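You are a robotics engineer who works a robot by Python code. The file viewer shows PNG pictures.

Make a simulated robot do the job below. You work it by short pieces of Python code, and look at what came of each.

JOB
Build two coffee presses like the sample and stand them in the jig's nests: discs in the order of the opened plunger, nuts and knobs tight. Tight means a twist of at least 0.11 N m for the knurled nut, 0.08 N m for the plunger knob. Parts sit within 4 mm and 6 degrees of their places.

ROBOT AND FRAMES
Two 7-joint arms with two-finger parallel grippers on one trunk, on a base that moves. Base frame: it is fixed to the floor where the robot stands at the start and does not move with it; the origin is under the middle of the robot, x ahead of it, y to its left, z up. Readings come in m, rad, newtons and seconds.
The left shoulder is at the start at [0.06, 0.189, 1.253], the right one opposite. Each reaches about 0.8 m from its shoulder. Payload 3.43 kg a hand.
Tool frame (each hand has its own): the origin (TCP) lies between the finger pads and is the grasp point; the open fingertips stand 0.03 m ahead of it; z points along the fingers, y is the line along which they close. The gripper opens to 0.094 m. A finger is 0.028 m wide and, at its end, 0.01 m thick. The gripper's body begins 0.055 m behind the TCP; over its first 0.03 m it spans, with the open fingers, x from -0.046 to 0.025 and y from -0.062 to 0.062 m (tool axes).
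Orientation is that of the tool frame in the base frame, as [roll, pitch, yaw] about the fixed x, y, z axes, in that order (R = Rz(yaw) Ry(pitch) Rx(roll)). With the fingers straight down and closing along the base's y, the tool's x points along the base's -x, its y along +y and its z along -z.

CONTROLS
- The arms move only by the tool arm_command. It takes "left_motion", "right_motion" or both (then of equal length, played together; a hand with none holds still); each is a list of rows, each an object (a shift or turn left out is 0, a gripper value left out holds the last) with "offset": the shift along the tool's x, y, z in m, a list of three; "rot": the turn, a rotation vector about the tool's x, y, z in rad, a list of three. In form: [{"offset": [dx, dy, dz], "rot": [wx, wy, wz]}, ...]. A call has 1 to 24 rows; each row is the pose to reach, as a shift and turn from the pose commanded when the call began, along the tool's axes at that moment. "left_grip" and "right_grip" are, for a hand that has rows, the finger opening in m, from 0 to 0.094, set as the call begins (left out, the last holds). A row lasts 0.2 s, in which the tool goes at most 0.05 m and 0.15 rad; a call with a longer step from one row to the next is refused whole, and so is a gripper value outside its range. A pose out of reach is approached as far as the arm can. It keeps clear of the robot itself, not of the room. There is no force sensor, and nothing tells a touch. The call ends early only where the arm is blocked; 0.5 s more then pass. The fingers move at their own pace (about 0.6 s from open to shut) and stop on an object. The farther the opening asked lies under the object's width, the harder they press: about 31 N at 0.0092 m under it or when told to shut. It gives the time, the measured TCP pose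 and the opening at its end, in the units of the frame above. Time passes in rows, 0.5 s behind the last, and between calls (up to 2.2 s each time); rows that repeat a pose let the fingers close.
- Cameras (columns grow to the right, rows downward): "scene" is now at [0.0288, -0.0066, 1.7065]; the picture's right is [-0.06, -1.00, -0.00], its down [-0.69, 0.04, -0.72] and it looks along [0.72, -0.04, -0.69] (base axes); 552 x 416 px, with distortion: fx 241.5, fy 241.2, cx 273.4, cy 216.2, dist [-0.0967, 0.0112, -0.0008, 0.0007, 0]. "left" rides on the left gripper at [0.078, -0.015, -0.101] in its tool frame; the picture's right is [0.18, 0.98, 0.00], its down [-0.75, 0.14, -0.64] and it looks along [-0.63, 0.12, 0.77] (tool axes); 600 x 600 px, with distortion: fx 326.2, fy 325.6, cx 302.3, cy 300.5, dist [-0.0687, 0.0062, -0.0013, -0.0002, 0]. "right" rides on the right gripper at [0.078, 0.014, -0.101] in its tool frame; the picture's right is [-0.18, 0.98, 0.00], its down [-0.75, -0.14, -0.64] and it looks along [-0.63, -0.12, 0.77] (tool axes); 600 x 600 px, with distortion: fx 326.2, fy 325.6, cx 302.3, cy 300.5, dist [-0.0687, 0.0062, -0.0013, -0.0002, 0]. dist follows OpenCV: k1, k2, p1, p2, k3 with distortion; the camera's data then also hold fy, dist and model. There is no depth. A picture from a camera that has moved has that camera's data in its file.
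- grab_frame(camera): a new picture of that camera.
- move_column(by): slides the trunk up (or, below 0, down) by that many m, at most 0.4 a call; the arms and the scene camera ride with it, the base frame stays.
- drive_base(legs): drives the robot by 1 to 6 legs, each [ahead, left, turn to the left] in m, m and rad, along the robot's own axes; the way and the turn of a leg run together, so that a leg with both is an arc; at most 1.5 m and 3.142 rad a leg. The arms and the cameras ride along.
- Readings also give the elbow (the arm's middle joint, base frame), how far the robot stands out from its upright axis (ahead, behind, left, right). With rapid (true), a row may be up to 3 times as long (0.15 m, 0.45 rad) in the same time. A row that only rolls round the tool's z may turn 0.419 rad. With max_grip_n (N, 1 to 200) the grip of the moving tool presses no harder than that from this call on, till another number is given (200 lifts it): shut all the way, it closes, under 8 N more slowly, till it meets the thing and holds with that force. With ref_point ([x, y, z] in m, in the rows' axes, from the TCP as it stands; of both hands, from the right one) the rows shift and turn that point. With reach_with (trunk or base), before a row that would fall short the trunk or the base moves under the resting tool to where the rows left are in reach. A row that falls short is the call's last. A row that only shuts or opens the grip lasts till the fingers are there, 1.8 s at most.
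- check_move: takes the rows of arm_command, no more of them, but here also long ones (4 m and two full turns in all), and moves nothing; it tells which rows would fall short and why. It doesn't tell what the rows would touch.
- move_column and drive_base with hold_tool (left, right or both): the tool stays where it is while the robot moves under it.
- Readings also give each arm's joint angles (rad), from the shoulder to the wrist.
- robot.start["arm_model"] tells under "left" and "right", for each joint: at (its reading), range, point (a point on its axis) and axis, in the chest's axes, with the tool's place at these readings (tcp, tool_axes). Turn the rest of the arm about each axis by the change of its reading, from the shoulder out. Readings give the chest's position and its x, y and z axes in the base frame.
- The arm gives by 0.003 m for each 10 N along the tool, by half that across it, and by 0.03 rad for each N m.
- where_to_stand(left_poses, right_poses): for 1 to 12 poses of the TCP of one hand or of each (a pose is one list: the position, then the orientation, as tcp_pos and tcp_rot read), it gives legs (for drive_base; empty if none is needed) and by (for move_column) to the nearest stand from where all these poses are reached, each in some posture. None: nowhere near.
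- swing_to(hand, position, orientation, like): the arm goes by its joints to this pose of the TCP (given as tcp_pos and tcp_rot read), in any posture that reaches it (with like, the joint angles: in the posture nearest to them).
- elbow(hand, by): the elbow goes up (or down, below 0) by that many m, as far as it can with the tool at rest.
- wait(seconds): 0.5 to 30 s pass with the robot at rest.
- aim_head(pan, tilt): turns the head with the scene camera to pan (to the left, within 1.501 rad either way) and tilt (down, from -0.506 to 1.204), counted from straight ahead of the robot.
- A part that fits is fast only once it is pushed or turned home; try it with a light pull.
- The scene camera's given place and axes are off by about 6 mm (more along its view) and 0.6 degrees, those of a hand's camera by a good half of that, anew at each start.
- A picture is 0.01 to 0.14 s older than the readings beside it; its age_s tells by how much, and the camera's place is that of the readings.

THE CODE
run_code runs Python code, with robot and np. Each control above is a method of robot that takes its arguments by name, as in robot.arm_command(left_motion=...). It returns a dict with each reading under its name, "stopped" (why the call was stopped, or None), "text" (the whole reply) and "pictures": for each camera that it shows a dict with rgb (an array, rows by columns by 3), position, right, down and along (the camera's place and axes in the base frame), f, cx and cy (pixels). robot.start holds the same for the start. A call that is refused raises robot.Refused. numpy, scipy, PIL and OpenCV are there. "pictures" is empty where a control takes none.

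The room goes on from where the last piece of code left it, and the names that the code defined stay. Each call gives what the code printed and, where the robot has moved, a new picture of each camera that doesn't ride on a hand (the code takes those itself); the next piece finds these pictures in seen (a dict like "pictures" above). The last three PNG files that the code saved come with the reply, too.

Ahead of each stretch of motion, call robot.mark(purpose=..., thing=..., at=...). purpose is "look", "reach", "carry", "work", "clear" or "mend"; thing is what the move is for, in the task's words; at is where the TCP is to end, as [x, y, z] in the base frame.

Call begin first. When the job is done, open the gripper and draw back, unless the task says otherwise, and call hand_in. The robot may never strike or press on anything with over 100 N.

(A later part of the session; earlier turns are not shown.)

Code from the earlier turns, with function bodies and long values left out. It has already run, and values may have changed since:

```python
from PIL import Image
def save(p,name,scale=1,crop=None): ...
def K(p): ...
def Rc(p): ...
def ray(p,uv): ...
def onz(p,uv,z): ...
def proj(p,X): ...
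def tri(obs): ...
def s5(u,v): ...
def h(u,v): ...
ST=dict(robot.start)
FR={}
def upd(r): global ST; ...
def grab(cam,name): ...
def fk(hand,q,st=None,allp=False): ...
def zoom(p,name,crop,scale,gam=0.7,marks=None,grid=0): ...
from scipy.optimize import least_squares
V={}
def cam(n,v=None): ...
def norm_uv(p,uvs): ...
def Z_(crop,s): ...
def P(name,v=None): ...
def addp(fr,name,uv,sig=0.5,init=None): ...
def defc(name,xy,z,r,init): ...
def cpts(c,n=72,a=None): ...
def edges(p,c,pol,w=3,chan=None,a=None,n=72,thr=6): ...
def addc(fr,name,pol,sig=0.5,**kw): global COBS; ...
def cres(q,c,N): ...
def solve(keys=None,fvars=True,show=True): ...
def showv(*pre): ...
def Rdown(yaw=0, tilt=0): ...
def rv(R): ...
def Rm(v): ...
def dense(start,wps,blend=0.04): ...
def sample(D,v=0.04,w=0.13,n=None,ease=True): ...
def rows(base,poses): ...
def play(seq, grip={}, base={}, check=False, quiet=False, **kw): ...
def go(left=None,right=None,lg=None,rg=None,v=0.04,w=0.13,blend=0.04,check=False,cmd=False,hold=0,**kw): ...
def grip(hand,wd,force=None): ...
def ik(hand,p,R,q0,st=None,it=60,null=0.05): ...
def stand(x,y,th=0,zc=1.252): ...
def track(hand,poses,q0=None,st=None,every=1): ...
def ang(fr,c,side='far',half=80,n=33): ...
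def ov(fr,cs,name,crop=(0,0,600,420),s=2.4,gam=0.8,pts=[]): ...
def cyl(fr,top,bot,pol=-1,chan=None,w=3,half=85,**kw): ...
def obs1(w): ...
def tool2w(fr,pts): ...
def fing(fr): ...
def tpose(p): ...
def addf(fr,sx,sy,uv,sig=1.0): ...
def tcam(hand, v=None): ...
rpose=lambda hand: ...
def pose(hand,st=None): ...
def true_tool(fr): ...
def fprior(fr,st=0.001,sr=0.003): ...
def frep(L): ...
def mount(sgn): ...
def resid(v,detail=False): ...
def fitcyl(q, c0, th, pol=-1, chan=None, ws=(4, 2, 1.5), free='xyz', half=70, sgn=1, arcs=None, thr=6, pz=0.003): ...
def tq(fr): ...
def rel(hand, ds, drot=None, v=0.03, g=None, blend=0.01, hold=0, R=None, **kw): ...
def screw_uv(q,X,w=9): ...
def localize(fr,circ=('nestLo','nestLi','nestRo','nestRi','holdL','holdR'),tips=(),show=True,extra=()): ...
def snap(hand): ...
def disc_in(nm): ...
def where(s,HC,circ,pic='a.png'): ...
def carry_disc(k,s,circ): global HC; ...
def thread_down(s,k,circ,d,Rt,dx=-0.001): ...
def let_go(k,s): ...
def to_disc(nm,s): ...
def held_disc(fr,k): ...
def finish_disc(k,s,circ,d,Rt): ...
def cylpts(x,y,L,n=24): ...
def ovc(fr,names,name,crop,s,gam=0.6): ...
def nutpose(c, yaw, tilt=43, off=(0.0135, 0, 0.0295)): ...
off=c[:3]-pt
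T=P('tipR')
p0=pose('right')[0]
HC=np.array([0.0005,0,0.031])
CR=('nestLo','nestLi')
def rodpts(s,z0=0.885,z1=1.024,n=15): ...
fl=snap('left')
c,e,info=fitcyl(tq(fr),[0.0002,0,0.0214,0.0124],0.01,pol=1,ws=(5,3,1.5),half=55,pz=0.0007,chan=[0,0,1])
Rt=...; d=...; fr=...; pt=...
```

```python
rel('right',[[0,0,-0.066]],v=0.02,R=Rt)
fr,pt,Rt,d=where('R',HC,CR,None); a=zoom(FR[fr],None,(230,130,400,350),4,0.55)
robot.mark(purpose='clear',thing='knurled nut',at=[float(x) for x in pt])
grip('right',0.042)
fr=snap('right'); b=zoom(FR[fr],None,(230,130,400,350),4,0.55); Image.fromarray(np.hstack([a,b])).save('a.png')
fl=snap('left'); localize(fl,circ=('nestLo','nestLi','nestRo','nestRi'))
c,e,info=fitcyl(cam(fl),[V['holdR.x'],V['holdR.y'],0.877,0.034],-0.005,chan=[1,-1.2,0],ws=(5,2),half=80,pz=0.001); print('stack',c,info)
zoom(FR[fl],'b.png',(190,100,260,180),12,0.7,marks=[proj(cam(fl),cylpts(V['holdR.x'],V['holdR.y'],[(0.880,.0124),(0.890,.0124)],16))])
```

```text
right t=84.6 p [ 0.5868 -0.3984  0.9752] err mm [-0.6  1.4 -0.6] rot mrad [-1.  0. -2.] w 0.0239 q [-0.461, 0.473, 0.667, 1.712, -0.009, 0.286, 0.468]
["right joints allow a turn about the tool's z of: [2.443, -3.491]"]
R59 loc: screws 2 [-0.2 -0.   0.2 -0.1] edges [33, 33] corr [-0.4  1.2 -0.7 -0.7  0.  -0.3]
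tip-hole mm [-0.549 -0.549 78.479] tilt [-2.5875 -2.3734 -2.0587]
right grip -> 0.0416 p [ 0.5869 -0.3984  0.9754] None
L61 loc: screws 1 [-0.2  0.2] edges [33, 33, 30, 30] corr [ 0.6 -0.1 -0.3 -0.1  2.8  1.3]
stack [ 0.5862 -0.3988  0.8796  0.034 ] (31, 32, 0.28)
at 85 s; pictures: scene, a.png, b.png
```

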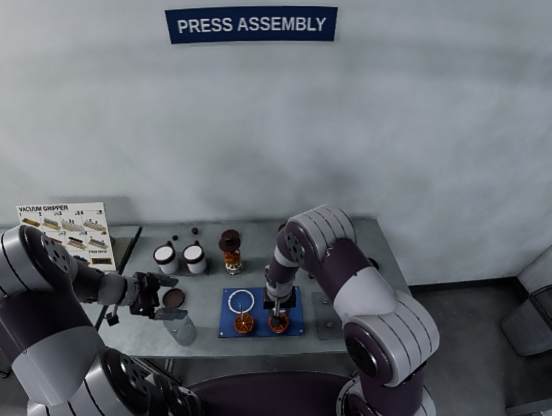

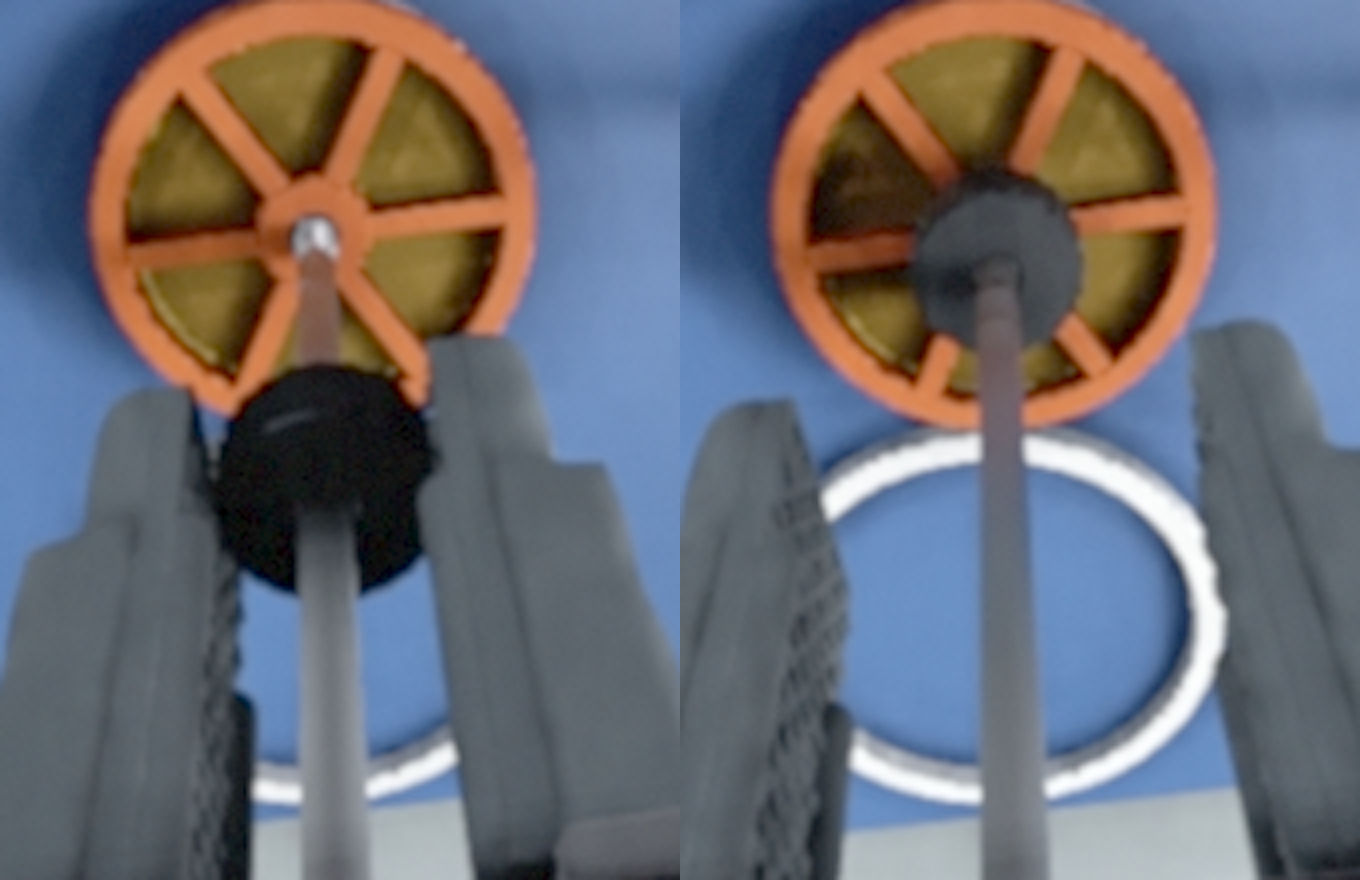

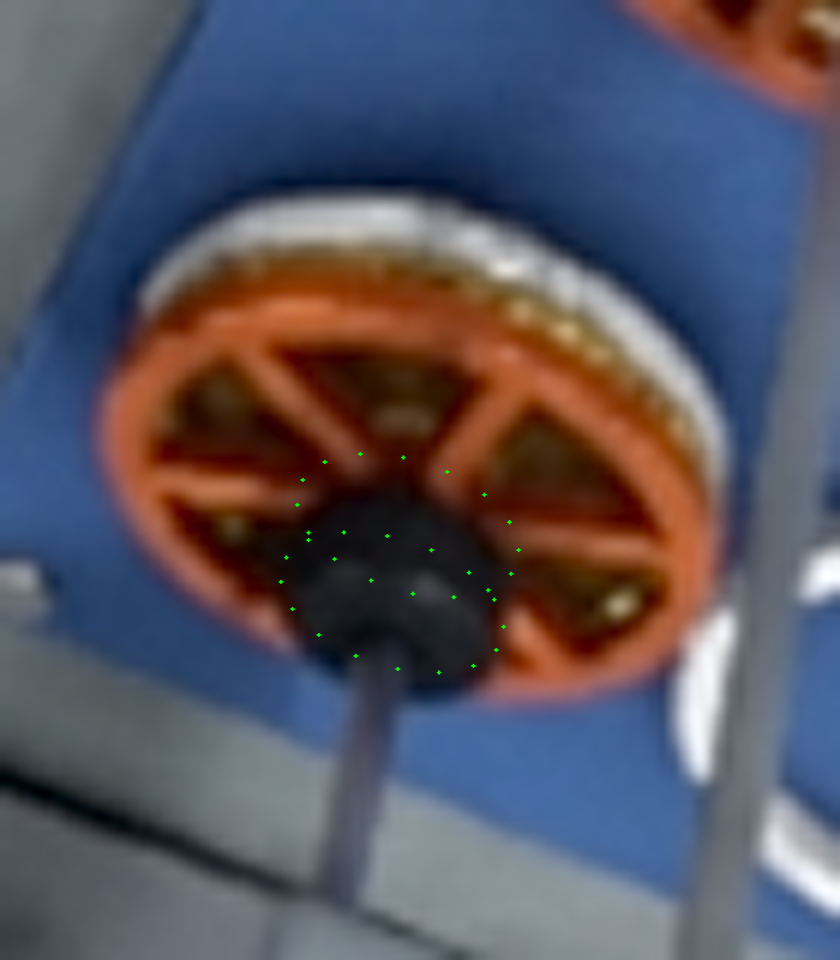

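```python
def cylcloud(x,y,r,z0,z1,step=0.008):
    n=max(1,int(2*np.pi*r/step)); return np.vstack([cpts([x,y,z,r],max(n,4)) for z in np.linspace(z0,z1,max(2,int((z1-z0)/step)+1))])
OBS=dict(rodR=cylcloud(0.5864,-0.3995,0.003,0.9,1.024,0.004),rodL=cylcloud(0.5882,-0.2795,0.003,0.9,1.024,0.004),
 stackR=cylcloud(0.5864,-0.3995,0.034,0.87,0.8796),stackL=cylcloud(0.5882,-0.2795,0.034,0.87,0.8796),
 glassL=cylcloud(0.567,-0.080,0.039,0.85,0.985),glassR=cylcloud(0.79,-0.667,0.039,0.85,0.985),
 sample=np.vstack([cylcloud(0.903,-0.4585,0.043,0.85,1.0),cylcloud(0.903,-0.4585,0.014,1.0,1.043),cylcloud(0.895,-0.53,0.012,0.9,0.99)]),
 opened=np.vstack([cylcloud(0.842,-0.233,0.043,0.85,1.02),cylcloud(0.842,-0.233,0.014,1.02,1.05)]),
 peg1=np.vstack([cylcloud(0.857,-0.078,0.043,0.85,0.96),cylcloud(0.93,-0.078,0.012,0.87,0.96)]),peg2=np.vstack([cylcloud(0.859,0.043,0.043,0.85,0.96),cylcloud(0.93,0.043,0.012,0.87,0.96)]),
 knobR=cylcloud(0.7745,-0.5476,0.014,0.85,0.876))
def boxd(X,lo,hi): return np.linalg.norm(np.maximum(np.maximum(np.array(lo)-X,X-np.array(hi)),0),axis=1)
def segd(X,a,b):
    a=np.array(a);b=np.array(b);t=np.clip((X-a)@(b-a)/((b-a)@(b-a)),0,1); return np.linalg.norm(X-a-t[:,None]*(b-a),axis=1)
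def handd(hand,p,R,w,X,q=None,st=None):
    T=(X-p)@R; s=1 if hand=='right' else -1; A=T.copy(); A[:,1]=np.abs(A[:,1])
    D=dict(body=np.minimum(boxd(T,[-.046,-.064,-.125],[.025,.064,-.055]),boxd(T,[-.046,-.064,-.125],[.03,.064,-.085])),
      finger=np.minimum(boxd(A,[-.014,w/2,.008],[.014,w/2+.011,.03]),boxd(A,[-.016,w/2,-.055],[.016,w/2+.02,.008])),
      wrist=segd(T,[0,0,-.15],[0,0,-.21])-.05,
      cam=np.minimum(segd(T,[.082,.0155*s,-.106],[.092,.017*s,-.118])-.021,segd(T,[.09,.016*s,-.12],[.035,0,-.15])-.012))
    if q is not None:
        pts=fk(hand,q,st,True)[2]; D['fore']=segd(X,pts[3],pts[5])-.055
    return {k:v.min() for k,v in D.items()}
def clear(hand,poses,w,skip=(),q0=None,st=None,useik=True,lim=0.05):
    best={}; q=q0 if q0 is not None else ST[hand+'_joint angles']; worst=0; Q=[]
    for i,(p,R) in enumerate(poses):
        if useik: q,e1,e2=ik(hand,p,R,q,st,it=14); worst=max(worst,e1+0.2*e2); Q.append(q)
        for n,X in OBS.items():
            if n in skip: continue
            for k,dv in handd(hand,p,R,w,X,q if useik else None,st).items():
                if dv<best.get(n,(9,))[0]: best[n]=(round(float(dv),3),k,i)
    print({k:v for k,v in best.items() if v[0]<lim},'ik err %.4f'%worst)
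    if useik: print(' q min',np.round(np.min(Q,0),2),'max',np.round(np.max(Q,0),2),'end',np.round(q,2))
    return q
COFF=np.array([0.0135,0,0.0295])
def cpath(keys,v=0.04,w=0.135,ease=True):
    # keys: rows [x,y,z,yaw,tilt] of the pad's low corner; smooth curve through them
    from scipy.interpolate import PchipInterpolator
    keys=np.array(keys,float); dd=np.diff(keys,axis=0); s=np.r_[0,np.cumsum(np.linalg.norm(dd*[1,1,1,.003,.003],axis=1))]
    f=PchipInterpolator(s,keys); D=[nutpose(k[:3],k[3],k[4]) for k in f(np.linspace(0,s[-1],200))]
    return sample(D,v,w,ease=ease)
def corner(pR):
    p,R=pR; yaw=np.degrees(np.arctan2(-R[0,1],R[1,1])); tilt=np.degrees(np.arctan2(R[0,2]*np.cos(np.radians(yaw))+R[1,2]*np.sin(np.radians(yaw)),-R[2,2]))
    return [*(p+R@COFF),yaw,tilt]
k0=corner(pose('right')); print(k0); X,Y=V['holdR.x'],V['holdR.y']
seq=cpath([k0,[X-0.008,Y-0.004,0.945,22,30],[X,Y,0.93,50,43],[X,Y,0.91,110,43],[X,Y,0.897,155,43]])
q=clear('right',seq,0.042)
s2=cpath([[X,Y,0.8855,155,43],[X,Y,0.8825,-40,43]]); clear('right',s2,0.025,q0=q)
play({'right':seq},check=True); play({'right':seq[::3]+s2[::2]},check=True)
```

```text
[np.float64(0.5733781113957859), np.float64(-0.39844666712745685), np.float64(0.9459005546909459), np.float64(-0.13627746359358), np.float64(0.049938246077063944)]
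{'rodR': (0.007, 'body', 0), 'stackR': (0.017, 'finger', 23)} ik err 0.1945
 q min [-0.71 -0.31  0.54  0.98 -2.86 -1.19  0.31] max [-0.    1.    1.66  2.19 -0.14  0.96  3.  ] end [-0.19  1.    0.64  0.99 -2.7  -1.19  0.31]
{'rodR': (0.009, 'finger', 7), 'rodL': (0.027, 'body', 26), 'stackR': (0.011, 'finger', 25)} ik err 0.0000
 q min [-0.9   0.56  0.63  1.01 -2.65 -1.15 -0.18] max [ 0.    1.03  1.15  1.74  1.59 -0.75  0.33] end [-0.9   0.85  0.67  1.63  1.59 -0.75  0.02]
check: 24 rows right hand would fall short: row 5, 6, 7, 8, 9, 10, 11, 12, 13, 14, 15, 16, 17, 18, 19, 20, 21, 22, 23, 24 (row 5: joint 2, 3 at its end (1 is at the shoulder); short by 0.002 m and 0.122 rad; another posture of the arm reaches the last pose; with reach_with the robot looks for a place from which the rows are in reach)
check: 22 rows right hand would fall short: row 3, 4, 5, 6, 7, 8, 9, 10, 11, 12, 13, 14, 15, 16, 17, 18, 19 (row 3: joint 2, 3, 5, 7 at its end (1 is at the shoulder); short by 0.004 m and 0.262 rad; another posture of the arm reaches the last pose; with reach_with the robot looks for a place from which the rows are in reach)
at 85 s; pictures: scene
```

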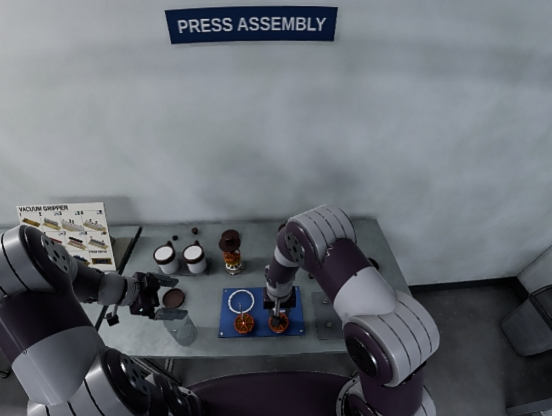

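```python
def shoulder(hand,st=None): return fk(hand,ST[hand+'_joint angles'],st,True)[2][1]
sh=shoulder('right'); a0=np.degrees(np.arctan2(Y-sh[1],X-sh[0])); print(sh,a0,np.degrees(-ST['right_joint angles'][0]))
u=np.array([np.cos(np.radians(a0)),np.sin(np.radians(a0))]); cx_,cy_=np.array([X,Y])-0.0135*u; bx_,by_=np.array([X,Y])-0.008*u
seq=cpath([k0,[cx_,cy_,0.947,a0,3],[bx_,by_,0.945,a0,28],[X,Y,0.928,a0+15,43],[X,Y,0.905,110,43],[X,Y,0.895,155,43]])
q=clear('right',seq,0.042); print(len(seq))
play({'right':seq[:14]},check=True); play({'right':seq},check=True); play({'right':seq[:10]+seq[10::3]+s2[::3]},check=True)
```

```text
[ 0.2781 -0.5474  1.2568] 25.61612048422133 26.413354355530952
{'rodR': (0.007, 'body', 0), 'rodL': (0.044, 'body', 3), 'stackR': (0.015, 'finger', 25)} ik err 0.0000
 q min [-0.45  0.32  0.14  1.36 -2.68 -1.11 -0.18] max [0.   1.22 1.04 1.96 0.01 0.28 0.38] end [-0.19  1.22  0.14  1.36 -2.68 -1.11  0.26]
26
check: 14 rows every row is in reach
check: 26 rows every row is in reach
check: 25 rows every row is in reach
at 85 s; pictures: scene
```

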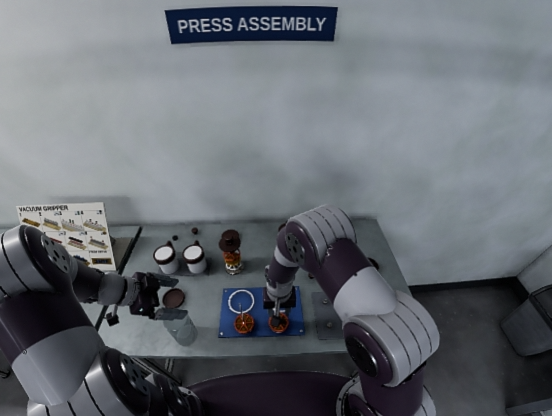

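```python
robot.mark(purpose='reach',thing='knurled nut',at=[float(x) for x in seq[-1][0]])
play({'right':seq[:11]},{'right':0.05})
fr=snap('right'); zoom(FR[fr],'b.png',(0,0,600,420),2,0.7,marks=[proj(cam(fr),rodpts('R'))])
q=ST['right_joint angles']
if q[5]<-0.3 and abs(q[4])<1.5:
    play({'right':seq[11:]})
    fr=snap('right'); zoom(FR[fr],'a.png',(0,0,600,420),2.3,0.7,marks=[proj(cam(fr),rodpts('R')),proj(cam(fr),[P(n) for n in('sFL','sFR','sBL','sBR')])])
    print(corner(pose('right')),corner(rpose('right')))
```

```text
right t=87.9 p [ 0.58   -0.4091  0.9556] err mm [ 0.5 -2.   0.5] rot mrad [ 6. -3.  5.] w 0.0498 q [-0.185, 0.417, 1.075, 1.845, -0.546, -0.92, -0.148]
["right joints allow a turn about the tool's z of: [3.142, -2.967]"]
right t=91.1 p [ 0.5954 -0.403   0.9267] err mm [-0.3  0.9  0.9] rot mrad [-3.  5. -2.] w 0.0498 q [-0.197, 1.127, 0.326, 1.255, -2.679, -1.124, 0.281]
["right joints allow a turn about the tool's z of: [2.618, -3.316]"]
[np.float64(0.5860077102950256), np.float64(-0.3987119428930596), np.float64(0.8959230845797448), np.float64(154.86683442680808), np.float64(43.19078173673062)] [np.float64(0.5854903896482923), np.float64(-0.39765248973275114), np.float64(0.8945442218508676), np.float64(155.0089818444376), np.float64(43.14440707155966)]
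at 91 s; pictures: scene, b.png, a.png
```

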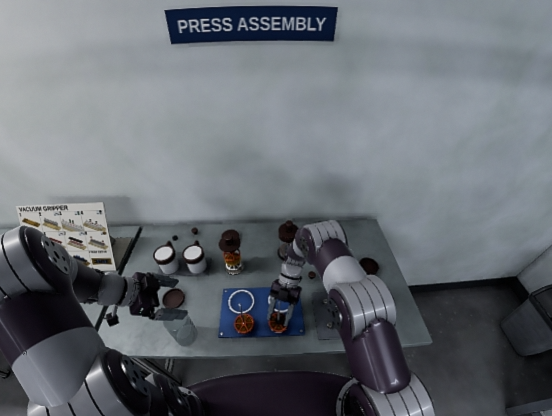

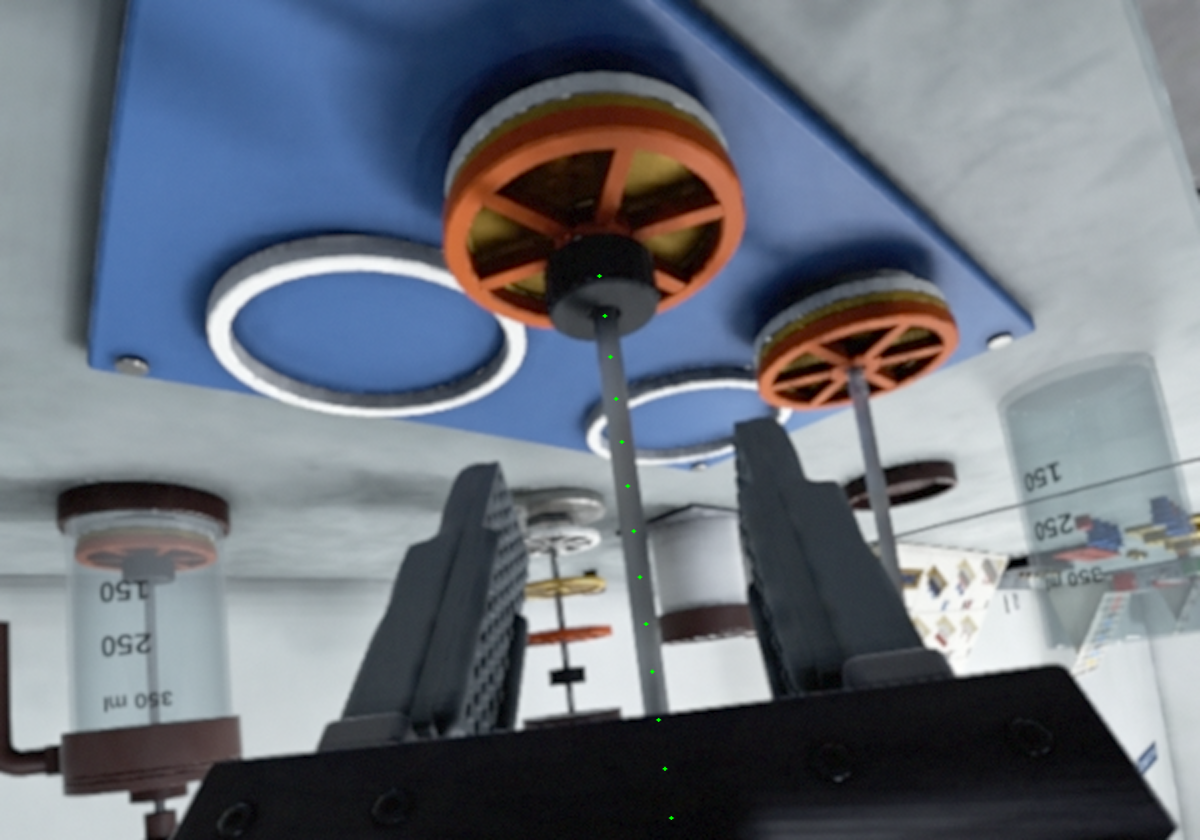

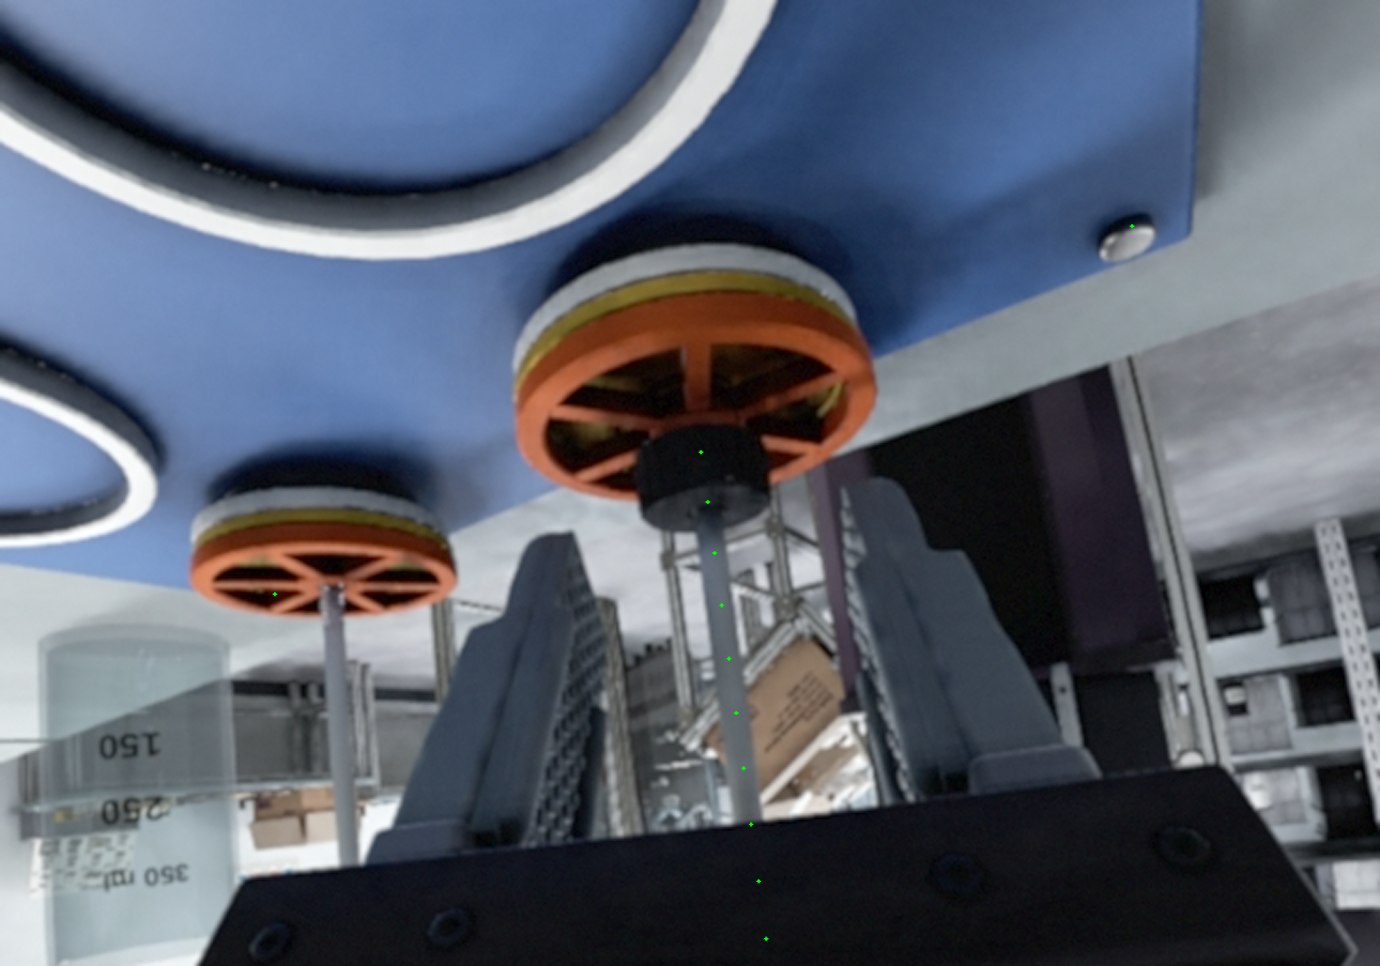

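```python
def fitmulti(q,c0,circs,ws=(8,4,2,1.5),sd=(.004,.004,.003)):
    # circs: (dz,r,side,half,pol,chan[,thr])
    c=np.array(c0,float)
    for w in ws:
        E=[]
        for cc in circs:
            dz,r,side,half,pol,ch=cc[:6]; C=[c[0],c[1],c[2]+dz,r]
            a=ang(q,C,side,half) if isinstance(side,str) else ang(q,C,'far',half)+side
            E.append(edges(q,C,pol,w,ch,a,thr=cc[6] if len(cc)>6 else 4))
        Ns=[norm_uv(q,e) if len(e) else np.zeros((0,3)) for e in E]
        f=lambda x:np.concatenate([cres(q,[x[0],x[1],x[2]+cc[0],cc[1]],N) for cc,N in zip(circs,Ns)]+[(x-c0)/np.array(sd)])
        s=least_squares(f,c,x_scale=.001,loss='cauchy',f_scale=0.5); c=s.x
    info=[(len(N),round(float(np.median(cres(q,[c[0],c[1],c[2]+cc[0],cc[1]],N))),2) if len(N) else None) for cc,N in zip(circs,Ns)]
    return c,np.vstack(E),info
OR=[1,-1.2,0]
def nutview(fr,s,znut,pic='a.png',stack0=None):
    q=cam(fr); X,Y=V['hold'+s+'.x'],V['hold'+s+'.y']
    c,e,info=fitmulti(q,stack0 if stack0 is not None else [X,Y,0.8796],[(0,.034,'far',100,-1,OR),(-.005,.034,'near',80,-1,OR),(-.013,.0331,'near',80,-1,None)])
    n,e2,info2=fitmulti(q,[c[0],c[1],znut-0.8796+c[2]],[(0,.0124,'far',85,1,None,2),(-.01,.0124,'near',85,1,[1,0,0],2)],ws=(5,2,1.5),sd=(.0004,.0004,.003))
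    k=np.array(corner(true_tool(fr)))
    print(fr,'stack',c,info,'nut',n,info2,'gap mm %.2f'%((n[2]-.01-c[2])*1e3),'corner-stack mm',(k[:3]-c)*1e3,'yaw,tilt',k[3:])
    if pic: zoom(FR[fr],pic,(200,90,420,310),5,0.6,marks=[e,(e2,(255,255,0))])
    return c,n,k
c,n,k=nutview(fr,'R',0.894)
q=cam(fr); print(q['position'])
for uv in[(815,465),(872,445),(1030,395),(1105,368),(1130,358),(1175,660),(1060,670)]:
    d=ray(q,(uv[0]/2.3,uv[1]/2.3)); print(uv,np.round(np.degrees(np.arctan2(d[1],d[0])),1),[np.round(q['position']+d*(x-q['position'][0])/d[0],3) for x in(0.3,0.2,0.1)])
```

```text
R63 stack [ 0.5846 -0.3985  0.8797] [(25, 0.06), (33, -0.03), (13, 0.33)] nut [ 0.5859 -0.3988  0.8959] [(33, 0.2), (26, 0.73)] gap mm 6.19 corner-stack mm [ 1.4196 -0.2346 16.1843] yaw,tilt [154.8668  43.1908]
[ 0.7031 -0.4642  0.9469]
(815, 465) 159.9 [array([ 0.3  , -0.316,  0.769]), array([ 0.2  , -0.28 ,  0.725]), array([ 0.1  , -0.243,  0.681])]
(872, 445) 164.4 [array([ 0.3  , -0.352,  0.769]), array([ 0.2  , -0.324,  0.725]), array([ 0.1  , -0.296,  0.681])]
(1030, 395) 176.2 [array([ 0.3  , -0.437,  0.772]), array([ 0.2  , -0.431,  0.728]), array([ 0.1  , -0.424,  0.685])]
(1105, 368) -178.7 [array([ 0.3  , -0.473,  0.771]), array([ 0.2  , -0.475,  0.727]), array([ 0.1  , -0.478,  0.684])]
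(1130, 358) -177.1 [array([ 0.3  , -0.485,  0.77 ]), array([ 0.2  , -0.49 ,  0.726]), array([ 0.1  , -0.495,  0.682])]
(1175, 660) -178.4 [array([ 0.3  , -0.476,  0.919]), array([ 0.2  , -0.478,  0.911]), array([ 0.1  , -0.481,  0.904])]
(1060, 670) 174.5 [array([ 0.3  , -0.426,  0.914]), array([ 0.2  , -0.416,  0.906]), array([ 0.1  , -0.407,  0.897])]
at 91 s; pictures: a.png
```

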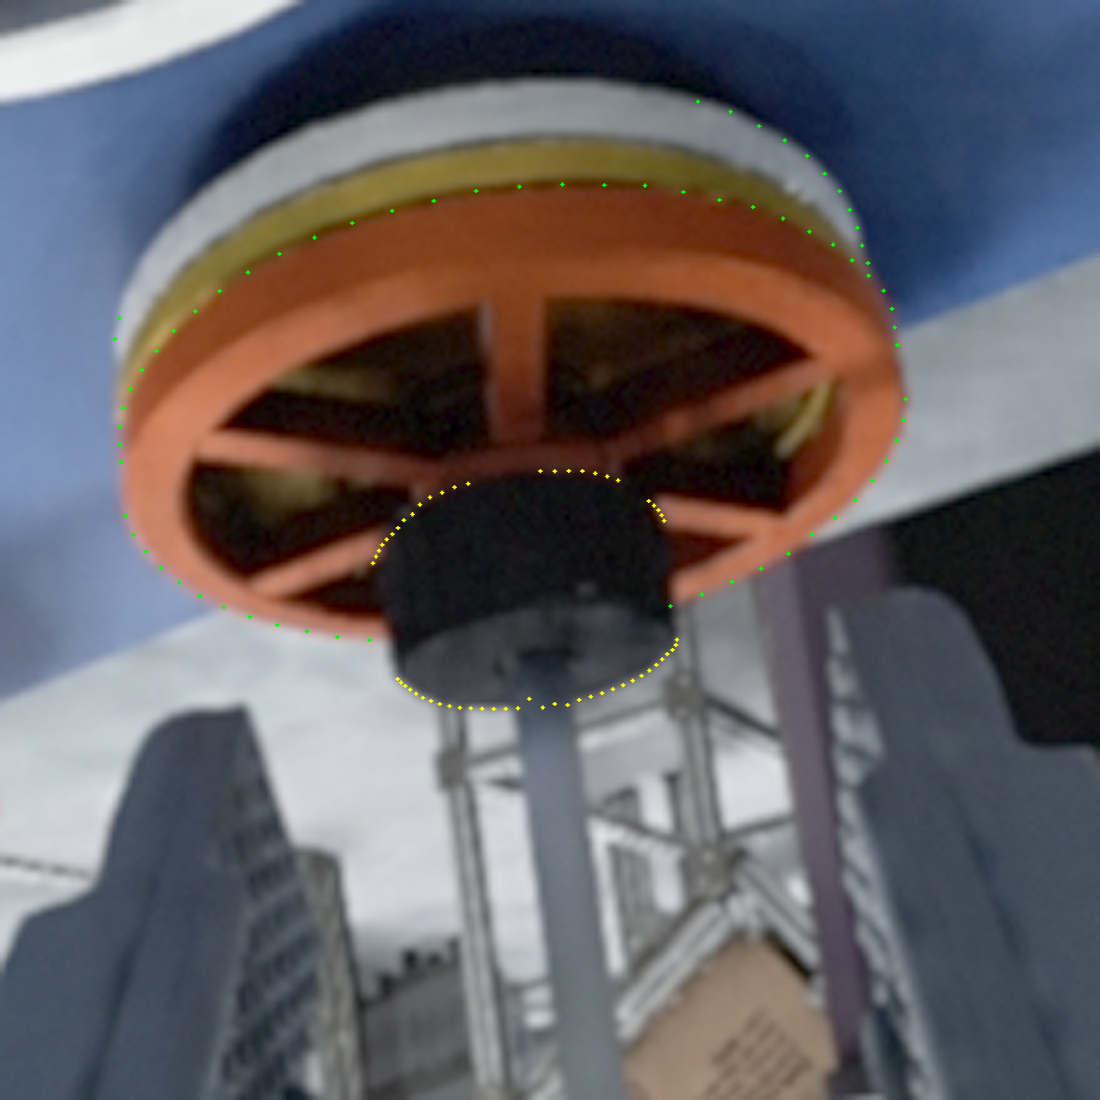

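```python
rel('right',[[-0.0007,0.0002,-0.0097]],v=0.012)
fr=snap('right'); c,n,k=nutview(fr,'R',0.895,None)
grip('right',0.0,force=20)
fr=snap('right'); c,n,k=nutview(fr,'R',0.895,'a.png')
def turn(hand,deg,dz,axis_off=(0,0),g=None,w=0.135,dxy=(0,0),B=None,**kw):
    B=B or pose(hand); A=B[0]+B[1]@COFF+[axis_off[0],axis_off[1],0]
    D=[]
    for t in np.linspace(0,1,120):
        Rz=Rm([0,0,np.radians(deg)*t]); dzt=dz(t) if callable(dz) else dz*t
        D.append((A+Rz@(B[0]-A)+[dxy[0]*t,dxy[1]*t,dzt],Rz@B[1]))
    return play({hand:sample(D,0.04,w)},{} if g is None else {hand:g},{hand:B},**kw)
robot.mark(purpose='work',thing='knurled nut',at=[0.586,-0.40,0.915])
turn('right',-95,lambda t:-0.0007*min(1,t*5)-0.001*t,axis_off=(n[:2]-k[:2]).clip(-.001,.001))
fr=snap('right'); c,n,k=nutview(fr,'R',0.894,'b.png')
```

```text
right t=91.7 p [ 0.5943 -0.4042  0.9166] err mm [-0.4 -1.4 -0.3] rot mrad [-0. -1. -1.] w 0.0498 q [-0.199, 1.152, 0.328, 1.239, -2.676, -1.115, 0.278]
["right joints allow a turn about the tool's z of: [2.618, -3.316]"]
R64 stack [ 0.5848 -0.3998  0.8787] [(25, 0.09), (33, -0.02), (12, 0.27)] nut [ 0.5866 -0.4004  0.895 ] [(32, 0.17), (27, 0.14)] gap mm 6.33 corner-stack mm [ 0.1374 -0.08    7.1965] yaw,tilt [154.8102  43.1312]
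right grip -> 0.0236 p [ 0.5936 -0.4035  0.9168] None
R65 stack [ 0.5837 -0.3991  0.8784] [(18, 0.05), (33, -0.14), (14, 0.46)] nut [ 0.5862 -0.4003  0.8952] [(27, 0.06), (25, 0.12)] gap mm 6.78 corner-stack mm [ 0.4929 -0.208   7.5756] yaw,tilt [154.7356  43.0703]
right t=96.3 p [ 0.5827 -0.4088  0.9172] err mm [ 1.4 -0.4  2.1] rot mrad [ 7. -8.  1.] w 0.0236 q [-0.084, 0.639, 0.998, 1.7, -0.826, -0.883, -0.201]
["right joints allow a turn about the tool's z of: [3.316, -3.142]"]
R66 stack [ 0.5876 -0.3995  0.8794] [(17, 0.4), (33, -0.21), (29, 0.77)] nut [ 0.5839 -0.405   0.8972] [(26, 0.01), (25, -0.06)] gap mm 7.82 corner-stack mm [ 0.3422 -0.1256  7.1295] yaw,tilt [59.7937 43.648 ]
at 96 s; pictures: scene, a.png, b.png
```

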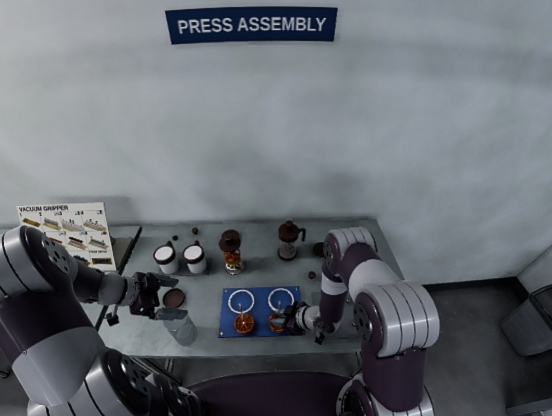

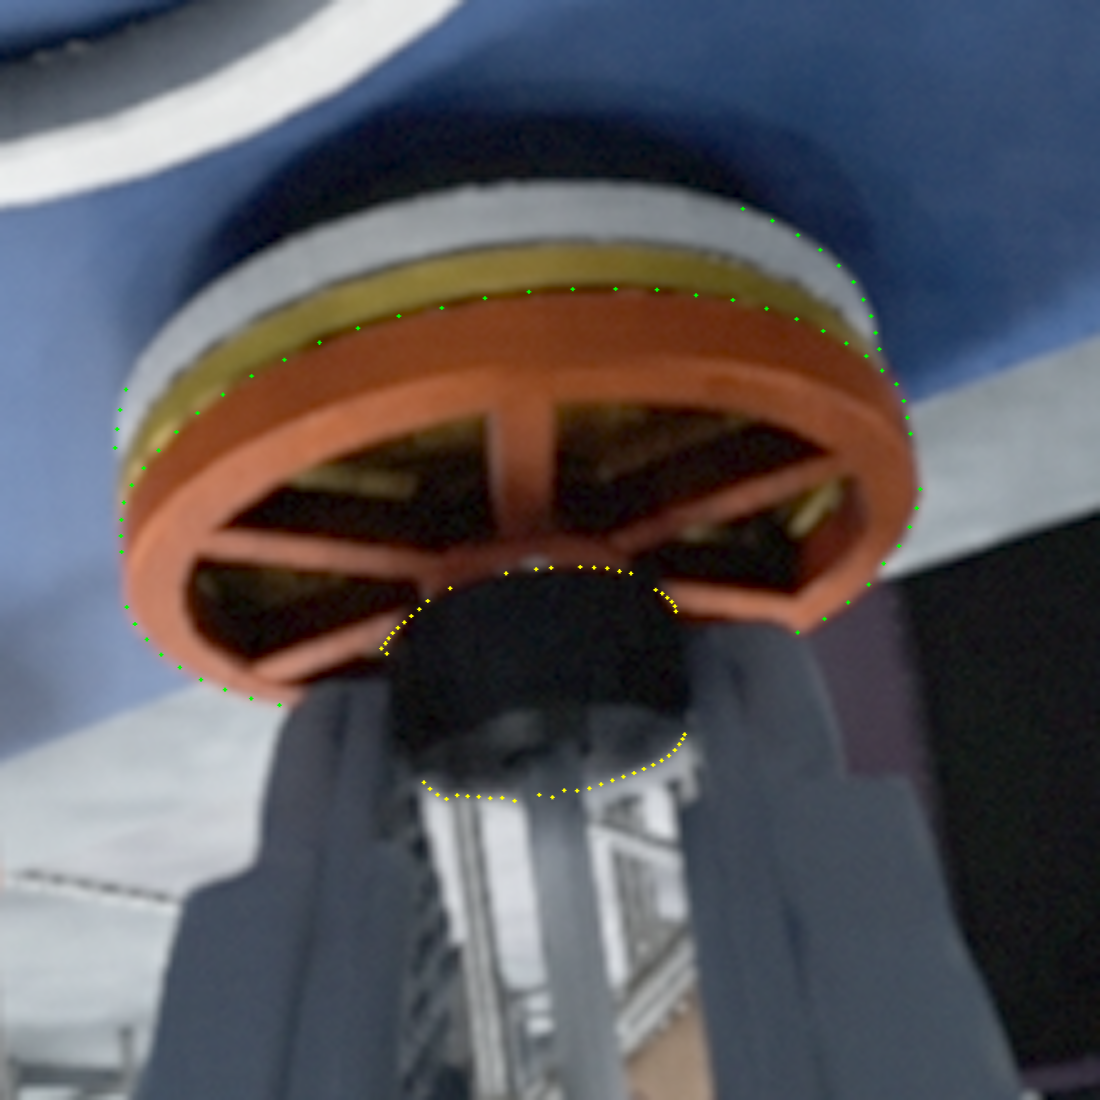

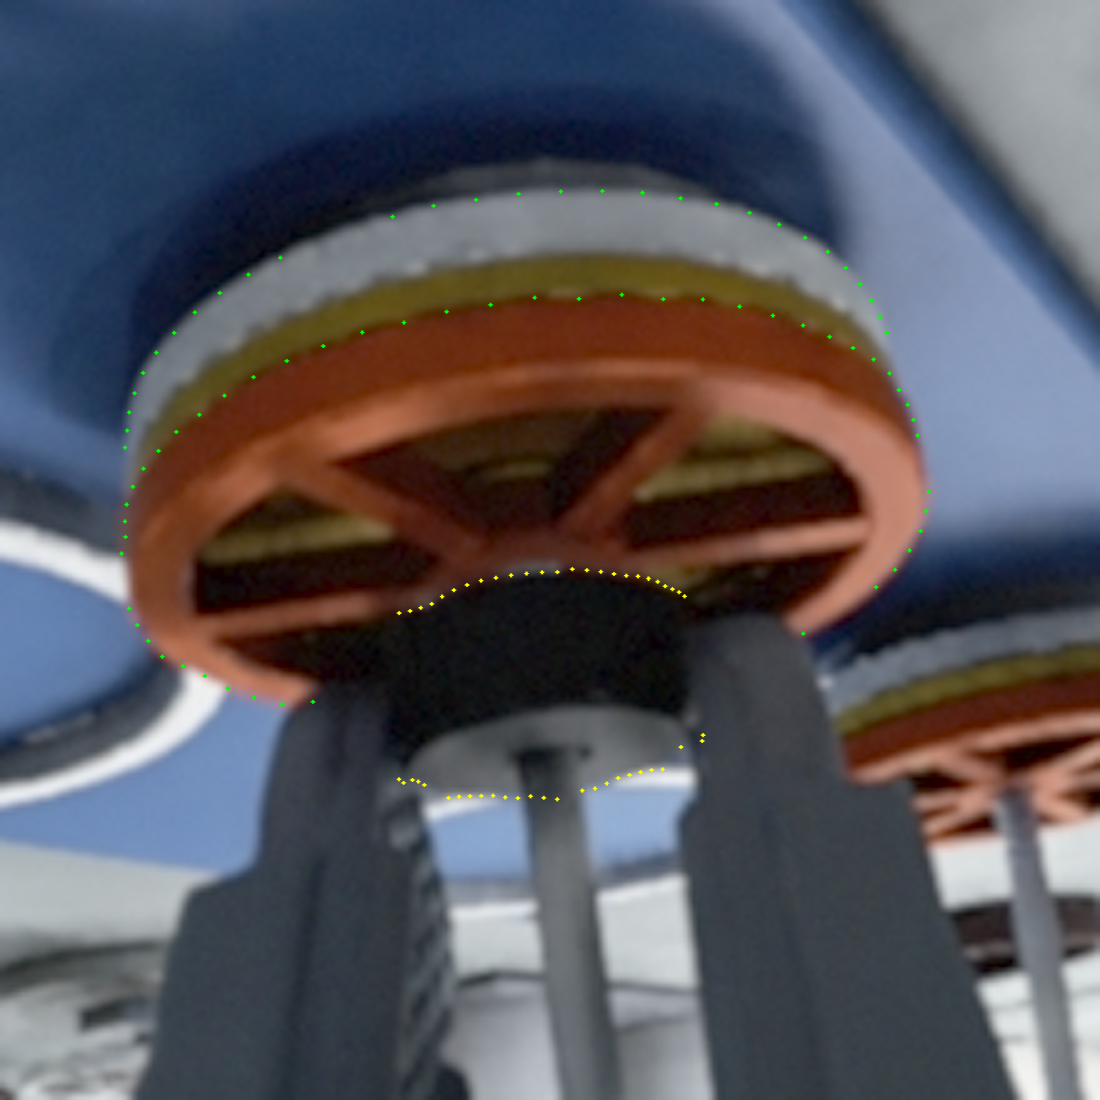

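```python
def stackview(fr,s,pic=None):
    q=cam(fr); X,Y=V['hold'+s+'.x'],V['hold'+s+'.y']
    c,e,info=fitmulti(q,[X,Y,0.8796],[(0,.034,'far',100,-1,OR),(-.005,.034,'near',80,-1,OR),(-.0137,.0331,'near',80,-1,None)],ws=(8,4,2.5,2))
    k=np.array(corner(true_tool(fr)))
    print(fr,'stack',c,info,'corner-stack mm',np.round((k[:3]-c)*1e3,1),'yaw,tilt',np.round(k[3:],1))
    if pic: zoom(FR[fr],pic,(200,90,420,310),5,0.6,marks=[e])
    return c,k
turn('right',-98,-0.0005,axis_off=(0,0))
fr=snap('right'); c,k=stackview(fr,'R','a.png')
fl=snap('left'); zoom(FR[fl],'b.png',(150,60,300,200),7,0.7)
```

```text
right t=99.4 p [ 0.5786 -0.394   0.9164] err mm [-0.9 -0.8 -0.2] rot mrad [-14.  -2.   2.] w 0.0236 q [-0.927, 0.815, 0.726, 1.604, 1.588, -0.771, 0.0]
["right joints allow a turn about the tool's z of: [3.491, -3.142]"]
R67 stack [ 0.5873 -0.4005  0.879 ] [(18, 0.33), (33, 0.01), (33, -0.06)] corner-stack mm [-0.2 -0.4  6.9] yaw,tilt [-38.1  44.2]
at 99 s; pictures: scene, a.png, b.png
```

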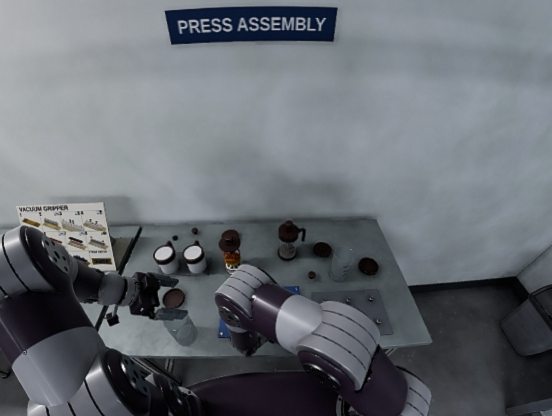

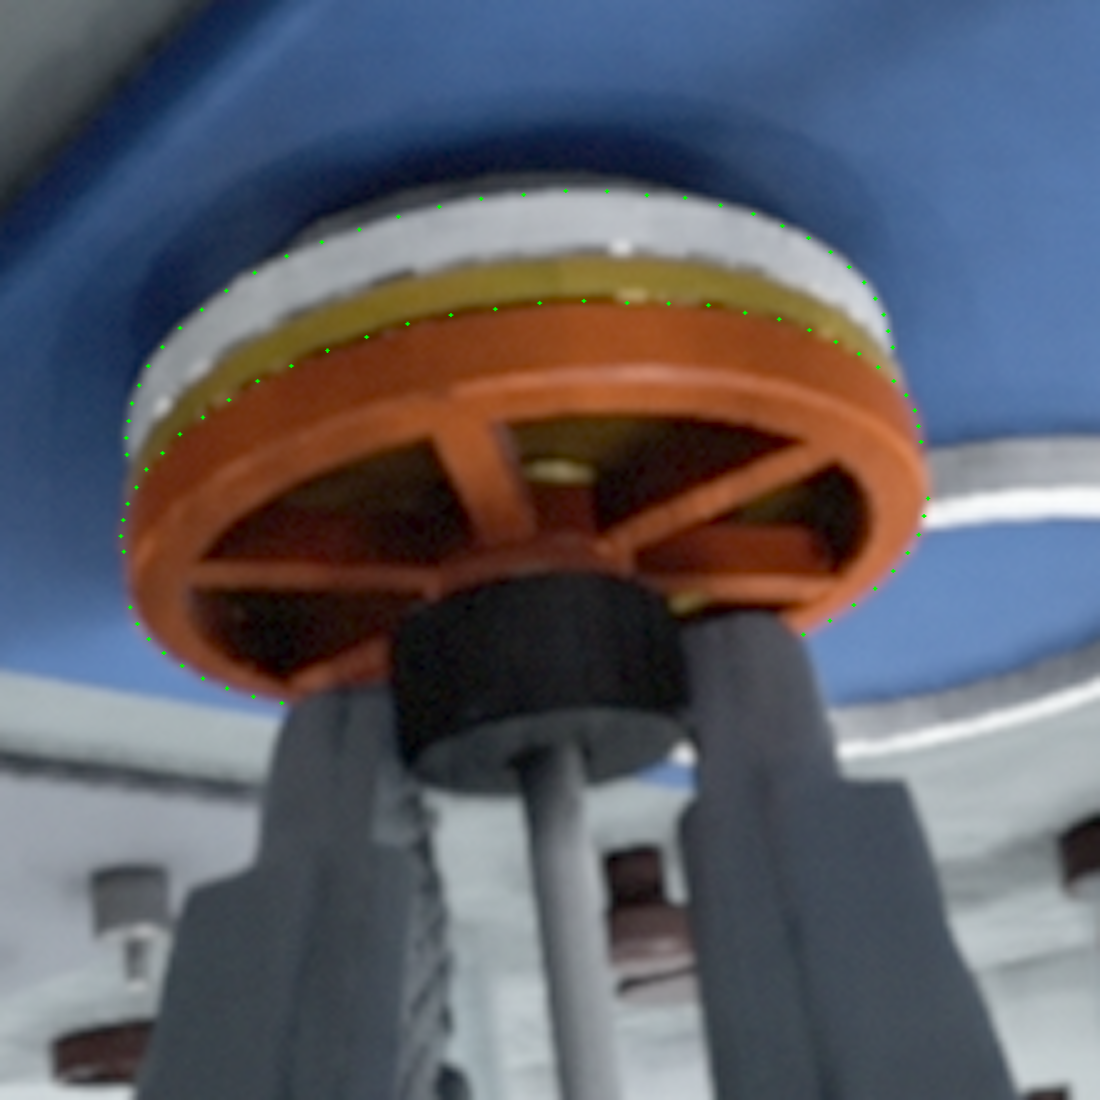

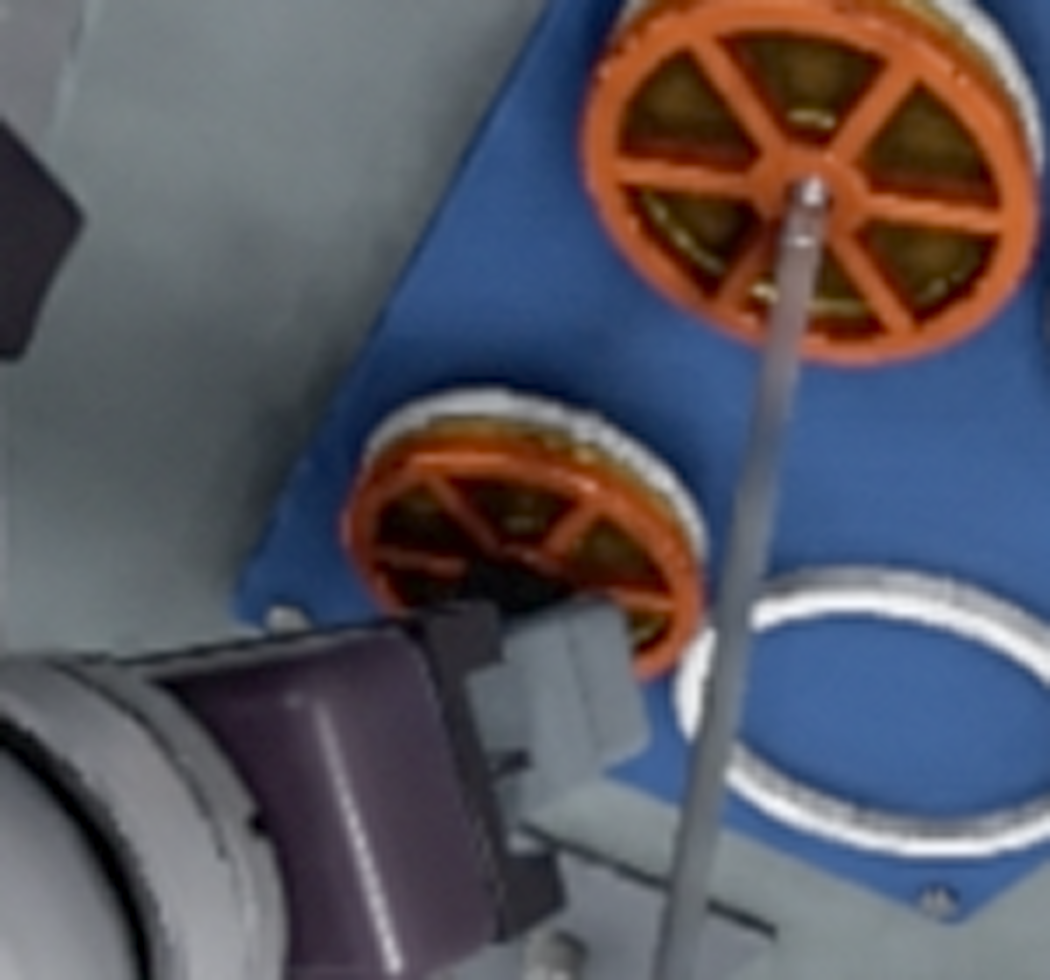

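```python
def back(hand,s,yaw1,zc,g=0.04):
    grip(hand,g)
    k=corner(pose(hand)); X,Y=V['hold'+s+'.x'],V['hold'+s+'.y']
    if k[3]>yaw1: k[3]-=360
    seq=cpath([k,[X,Y,zc+0.001,(k[3]+yaw1)/2,43],[X,Y,zc,yaw1,43]],w=0.145)
    play({hand:seq})
back('right','R',162,0.8855)
fr=snap('right'); c,n,k=nutview(fr,'R',0.894,None)
a=zoom(FR['R64'],None,(220,110,400,270),4,0.55); b=zoom(FR[fr],None,(220,110,400,270),4,0.55); Image.fromarray(np.hstack([a,b])).save('a.png')
```

```text
right grip -> 0.0399 p [ 0.5784 -0.3918  0.9142] None
right t=107.0 p [ 0.5963 -0.4022  0.9163] err mm [0.1 0.5 0.1] rot mrad [-3.  2. -8.] w 0.0399 q [-0.232, 1.192, 0.29, 1.197, -2.745, -1.164, 0.257]
["right joints allow a turn about the tool's z of: [2.618, -3.316]"]
R69 stack [ 0.5847 -0.3986  0.8788] [(21, 0.03), (33, -0.11), (18, 0.56)] nut [ 0.5912 -0.4026  0.8964] [(23, 0.04), (22, 0.07)] gap mm 7.58 corner-stack mm [ 1.7672 -0.4132  6.7794] yaw,tilt [161.5655  43.072 ]
at 107 s; pictures: scene, a.png
```

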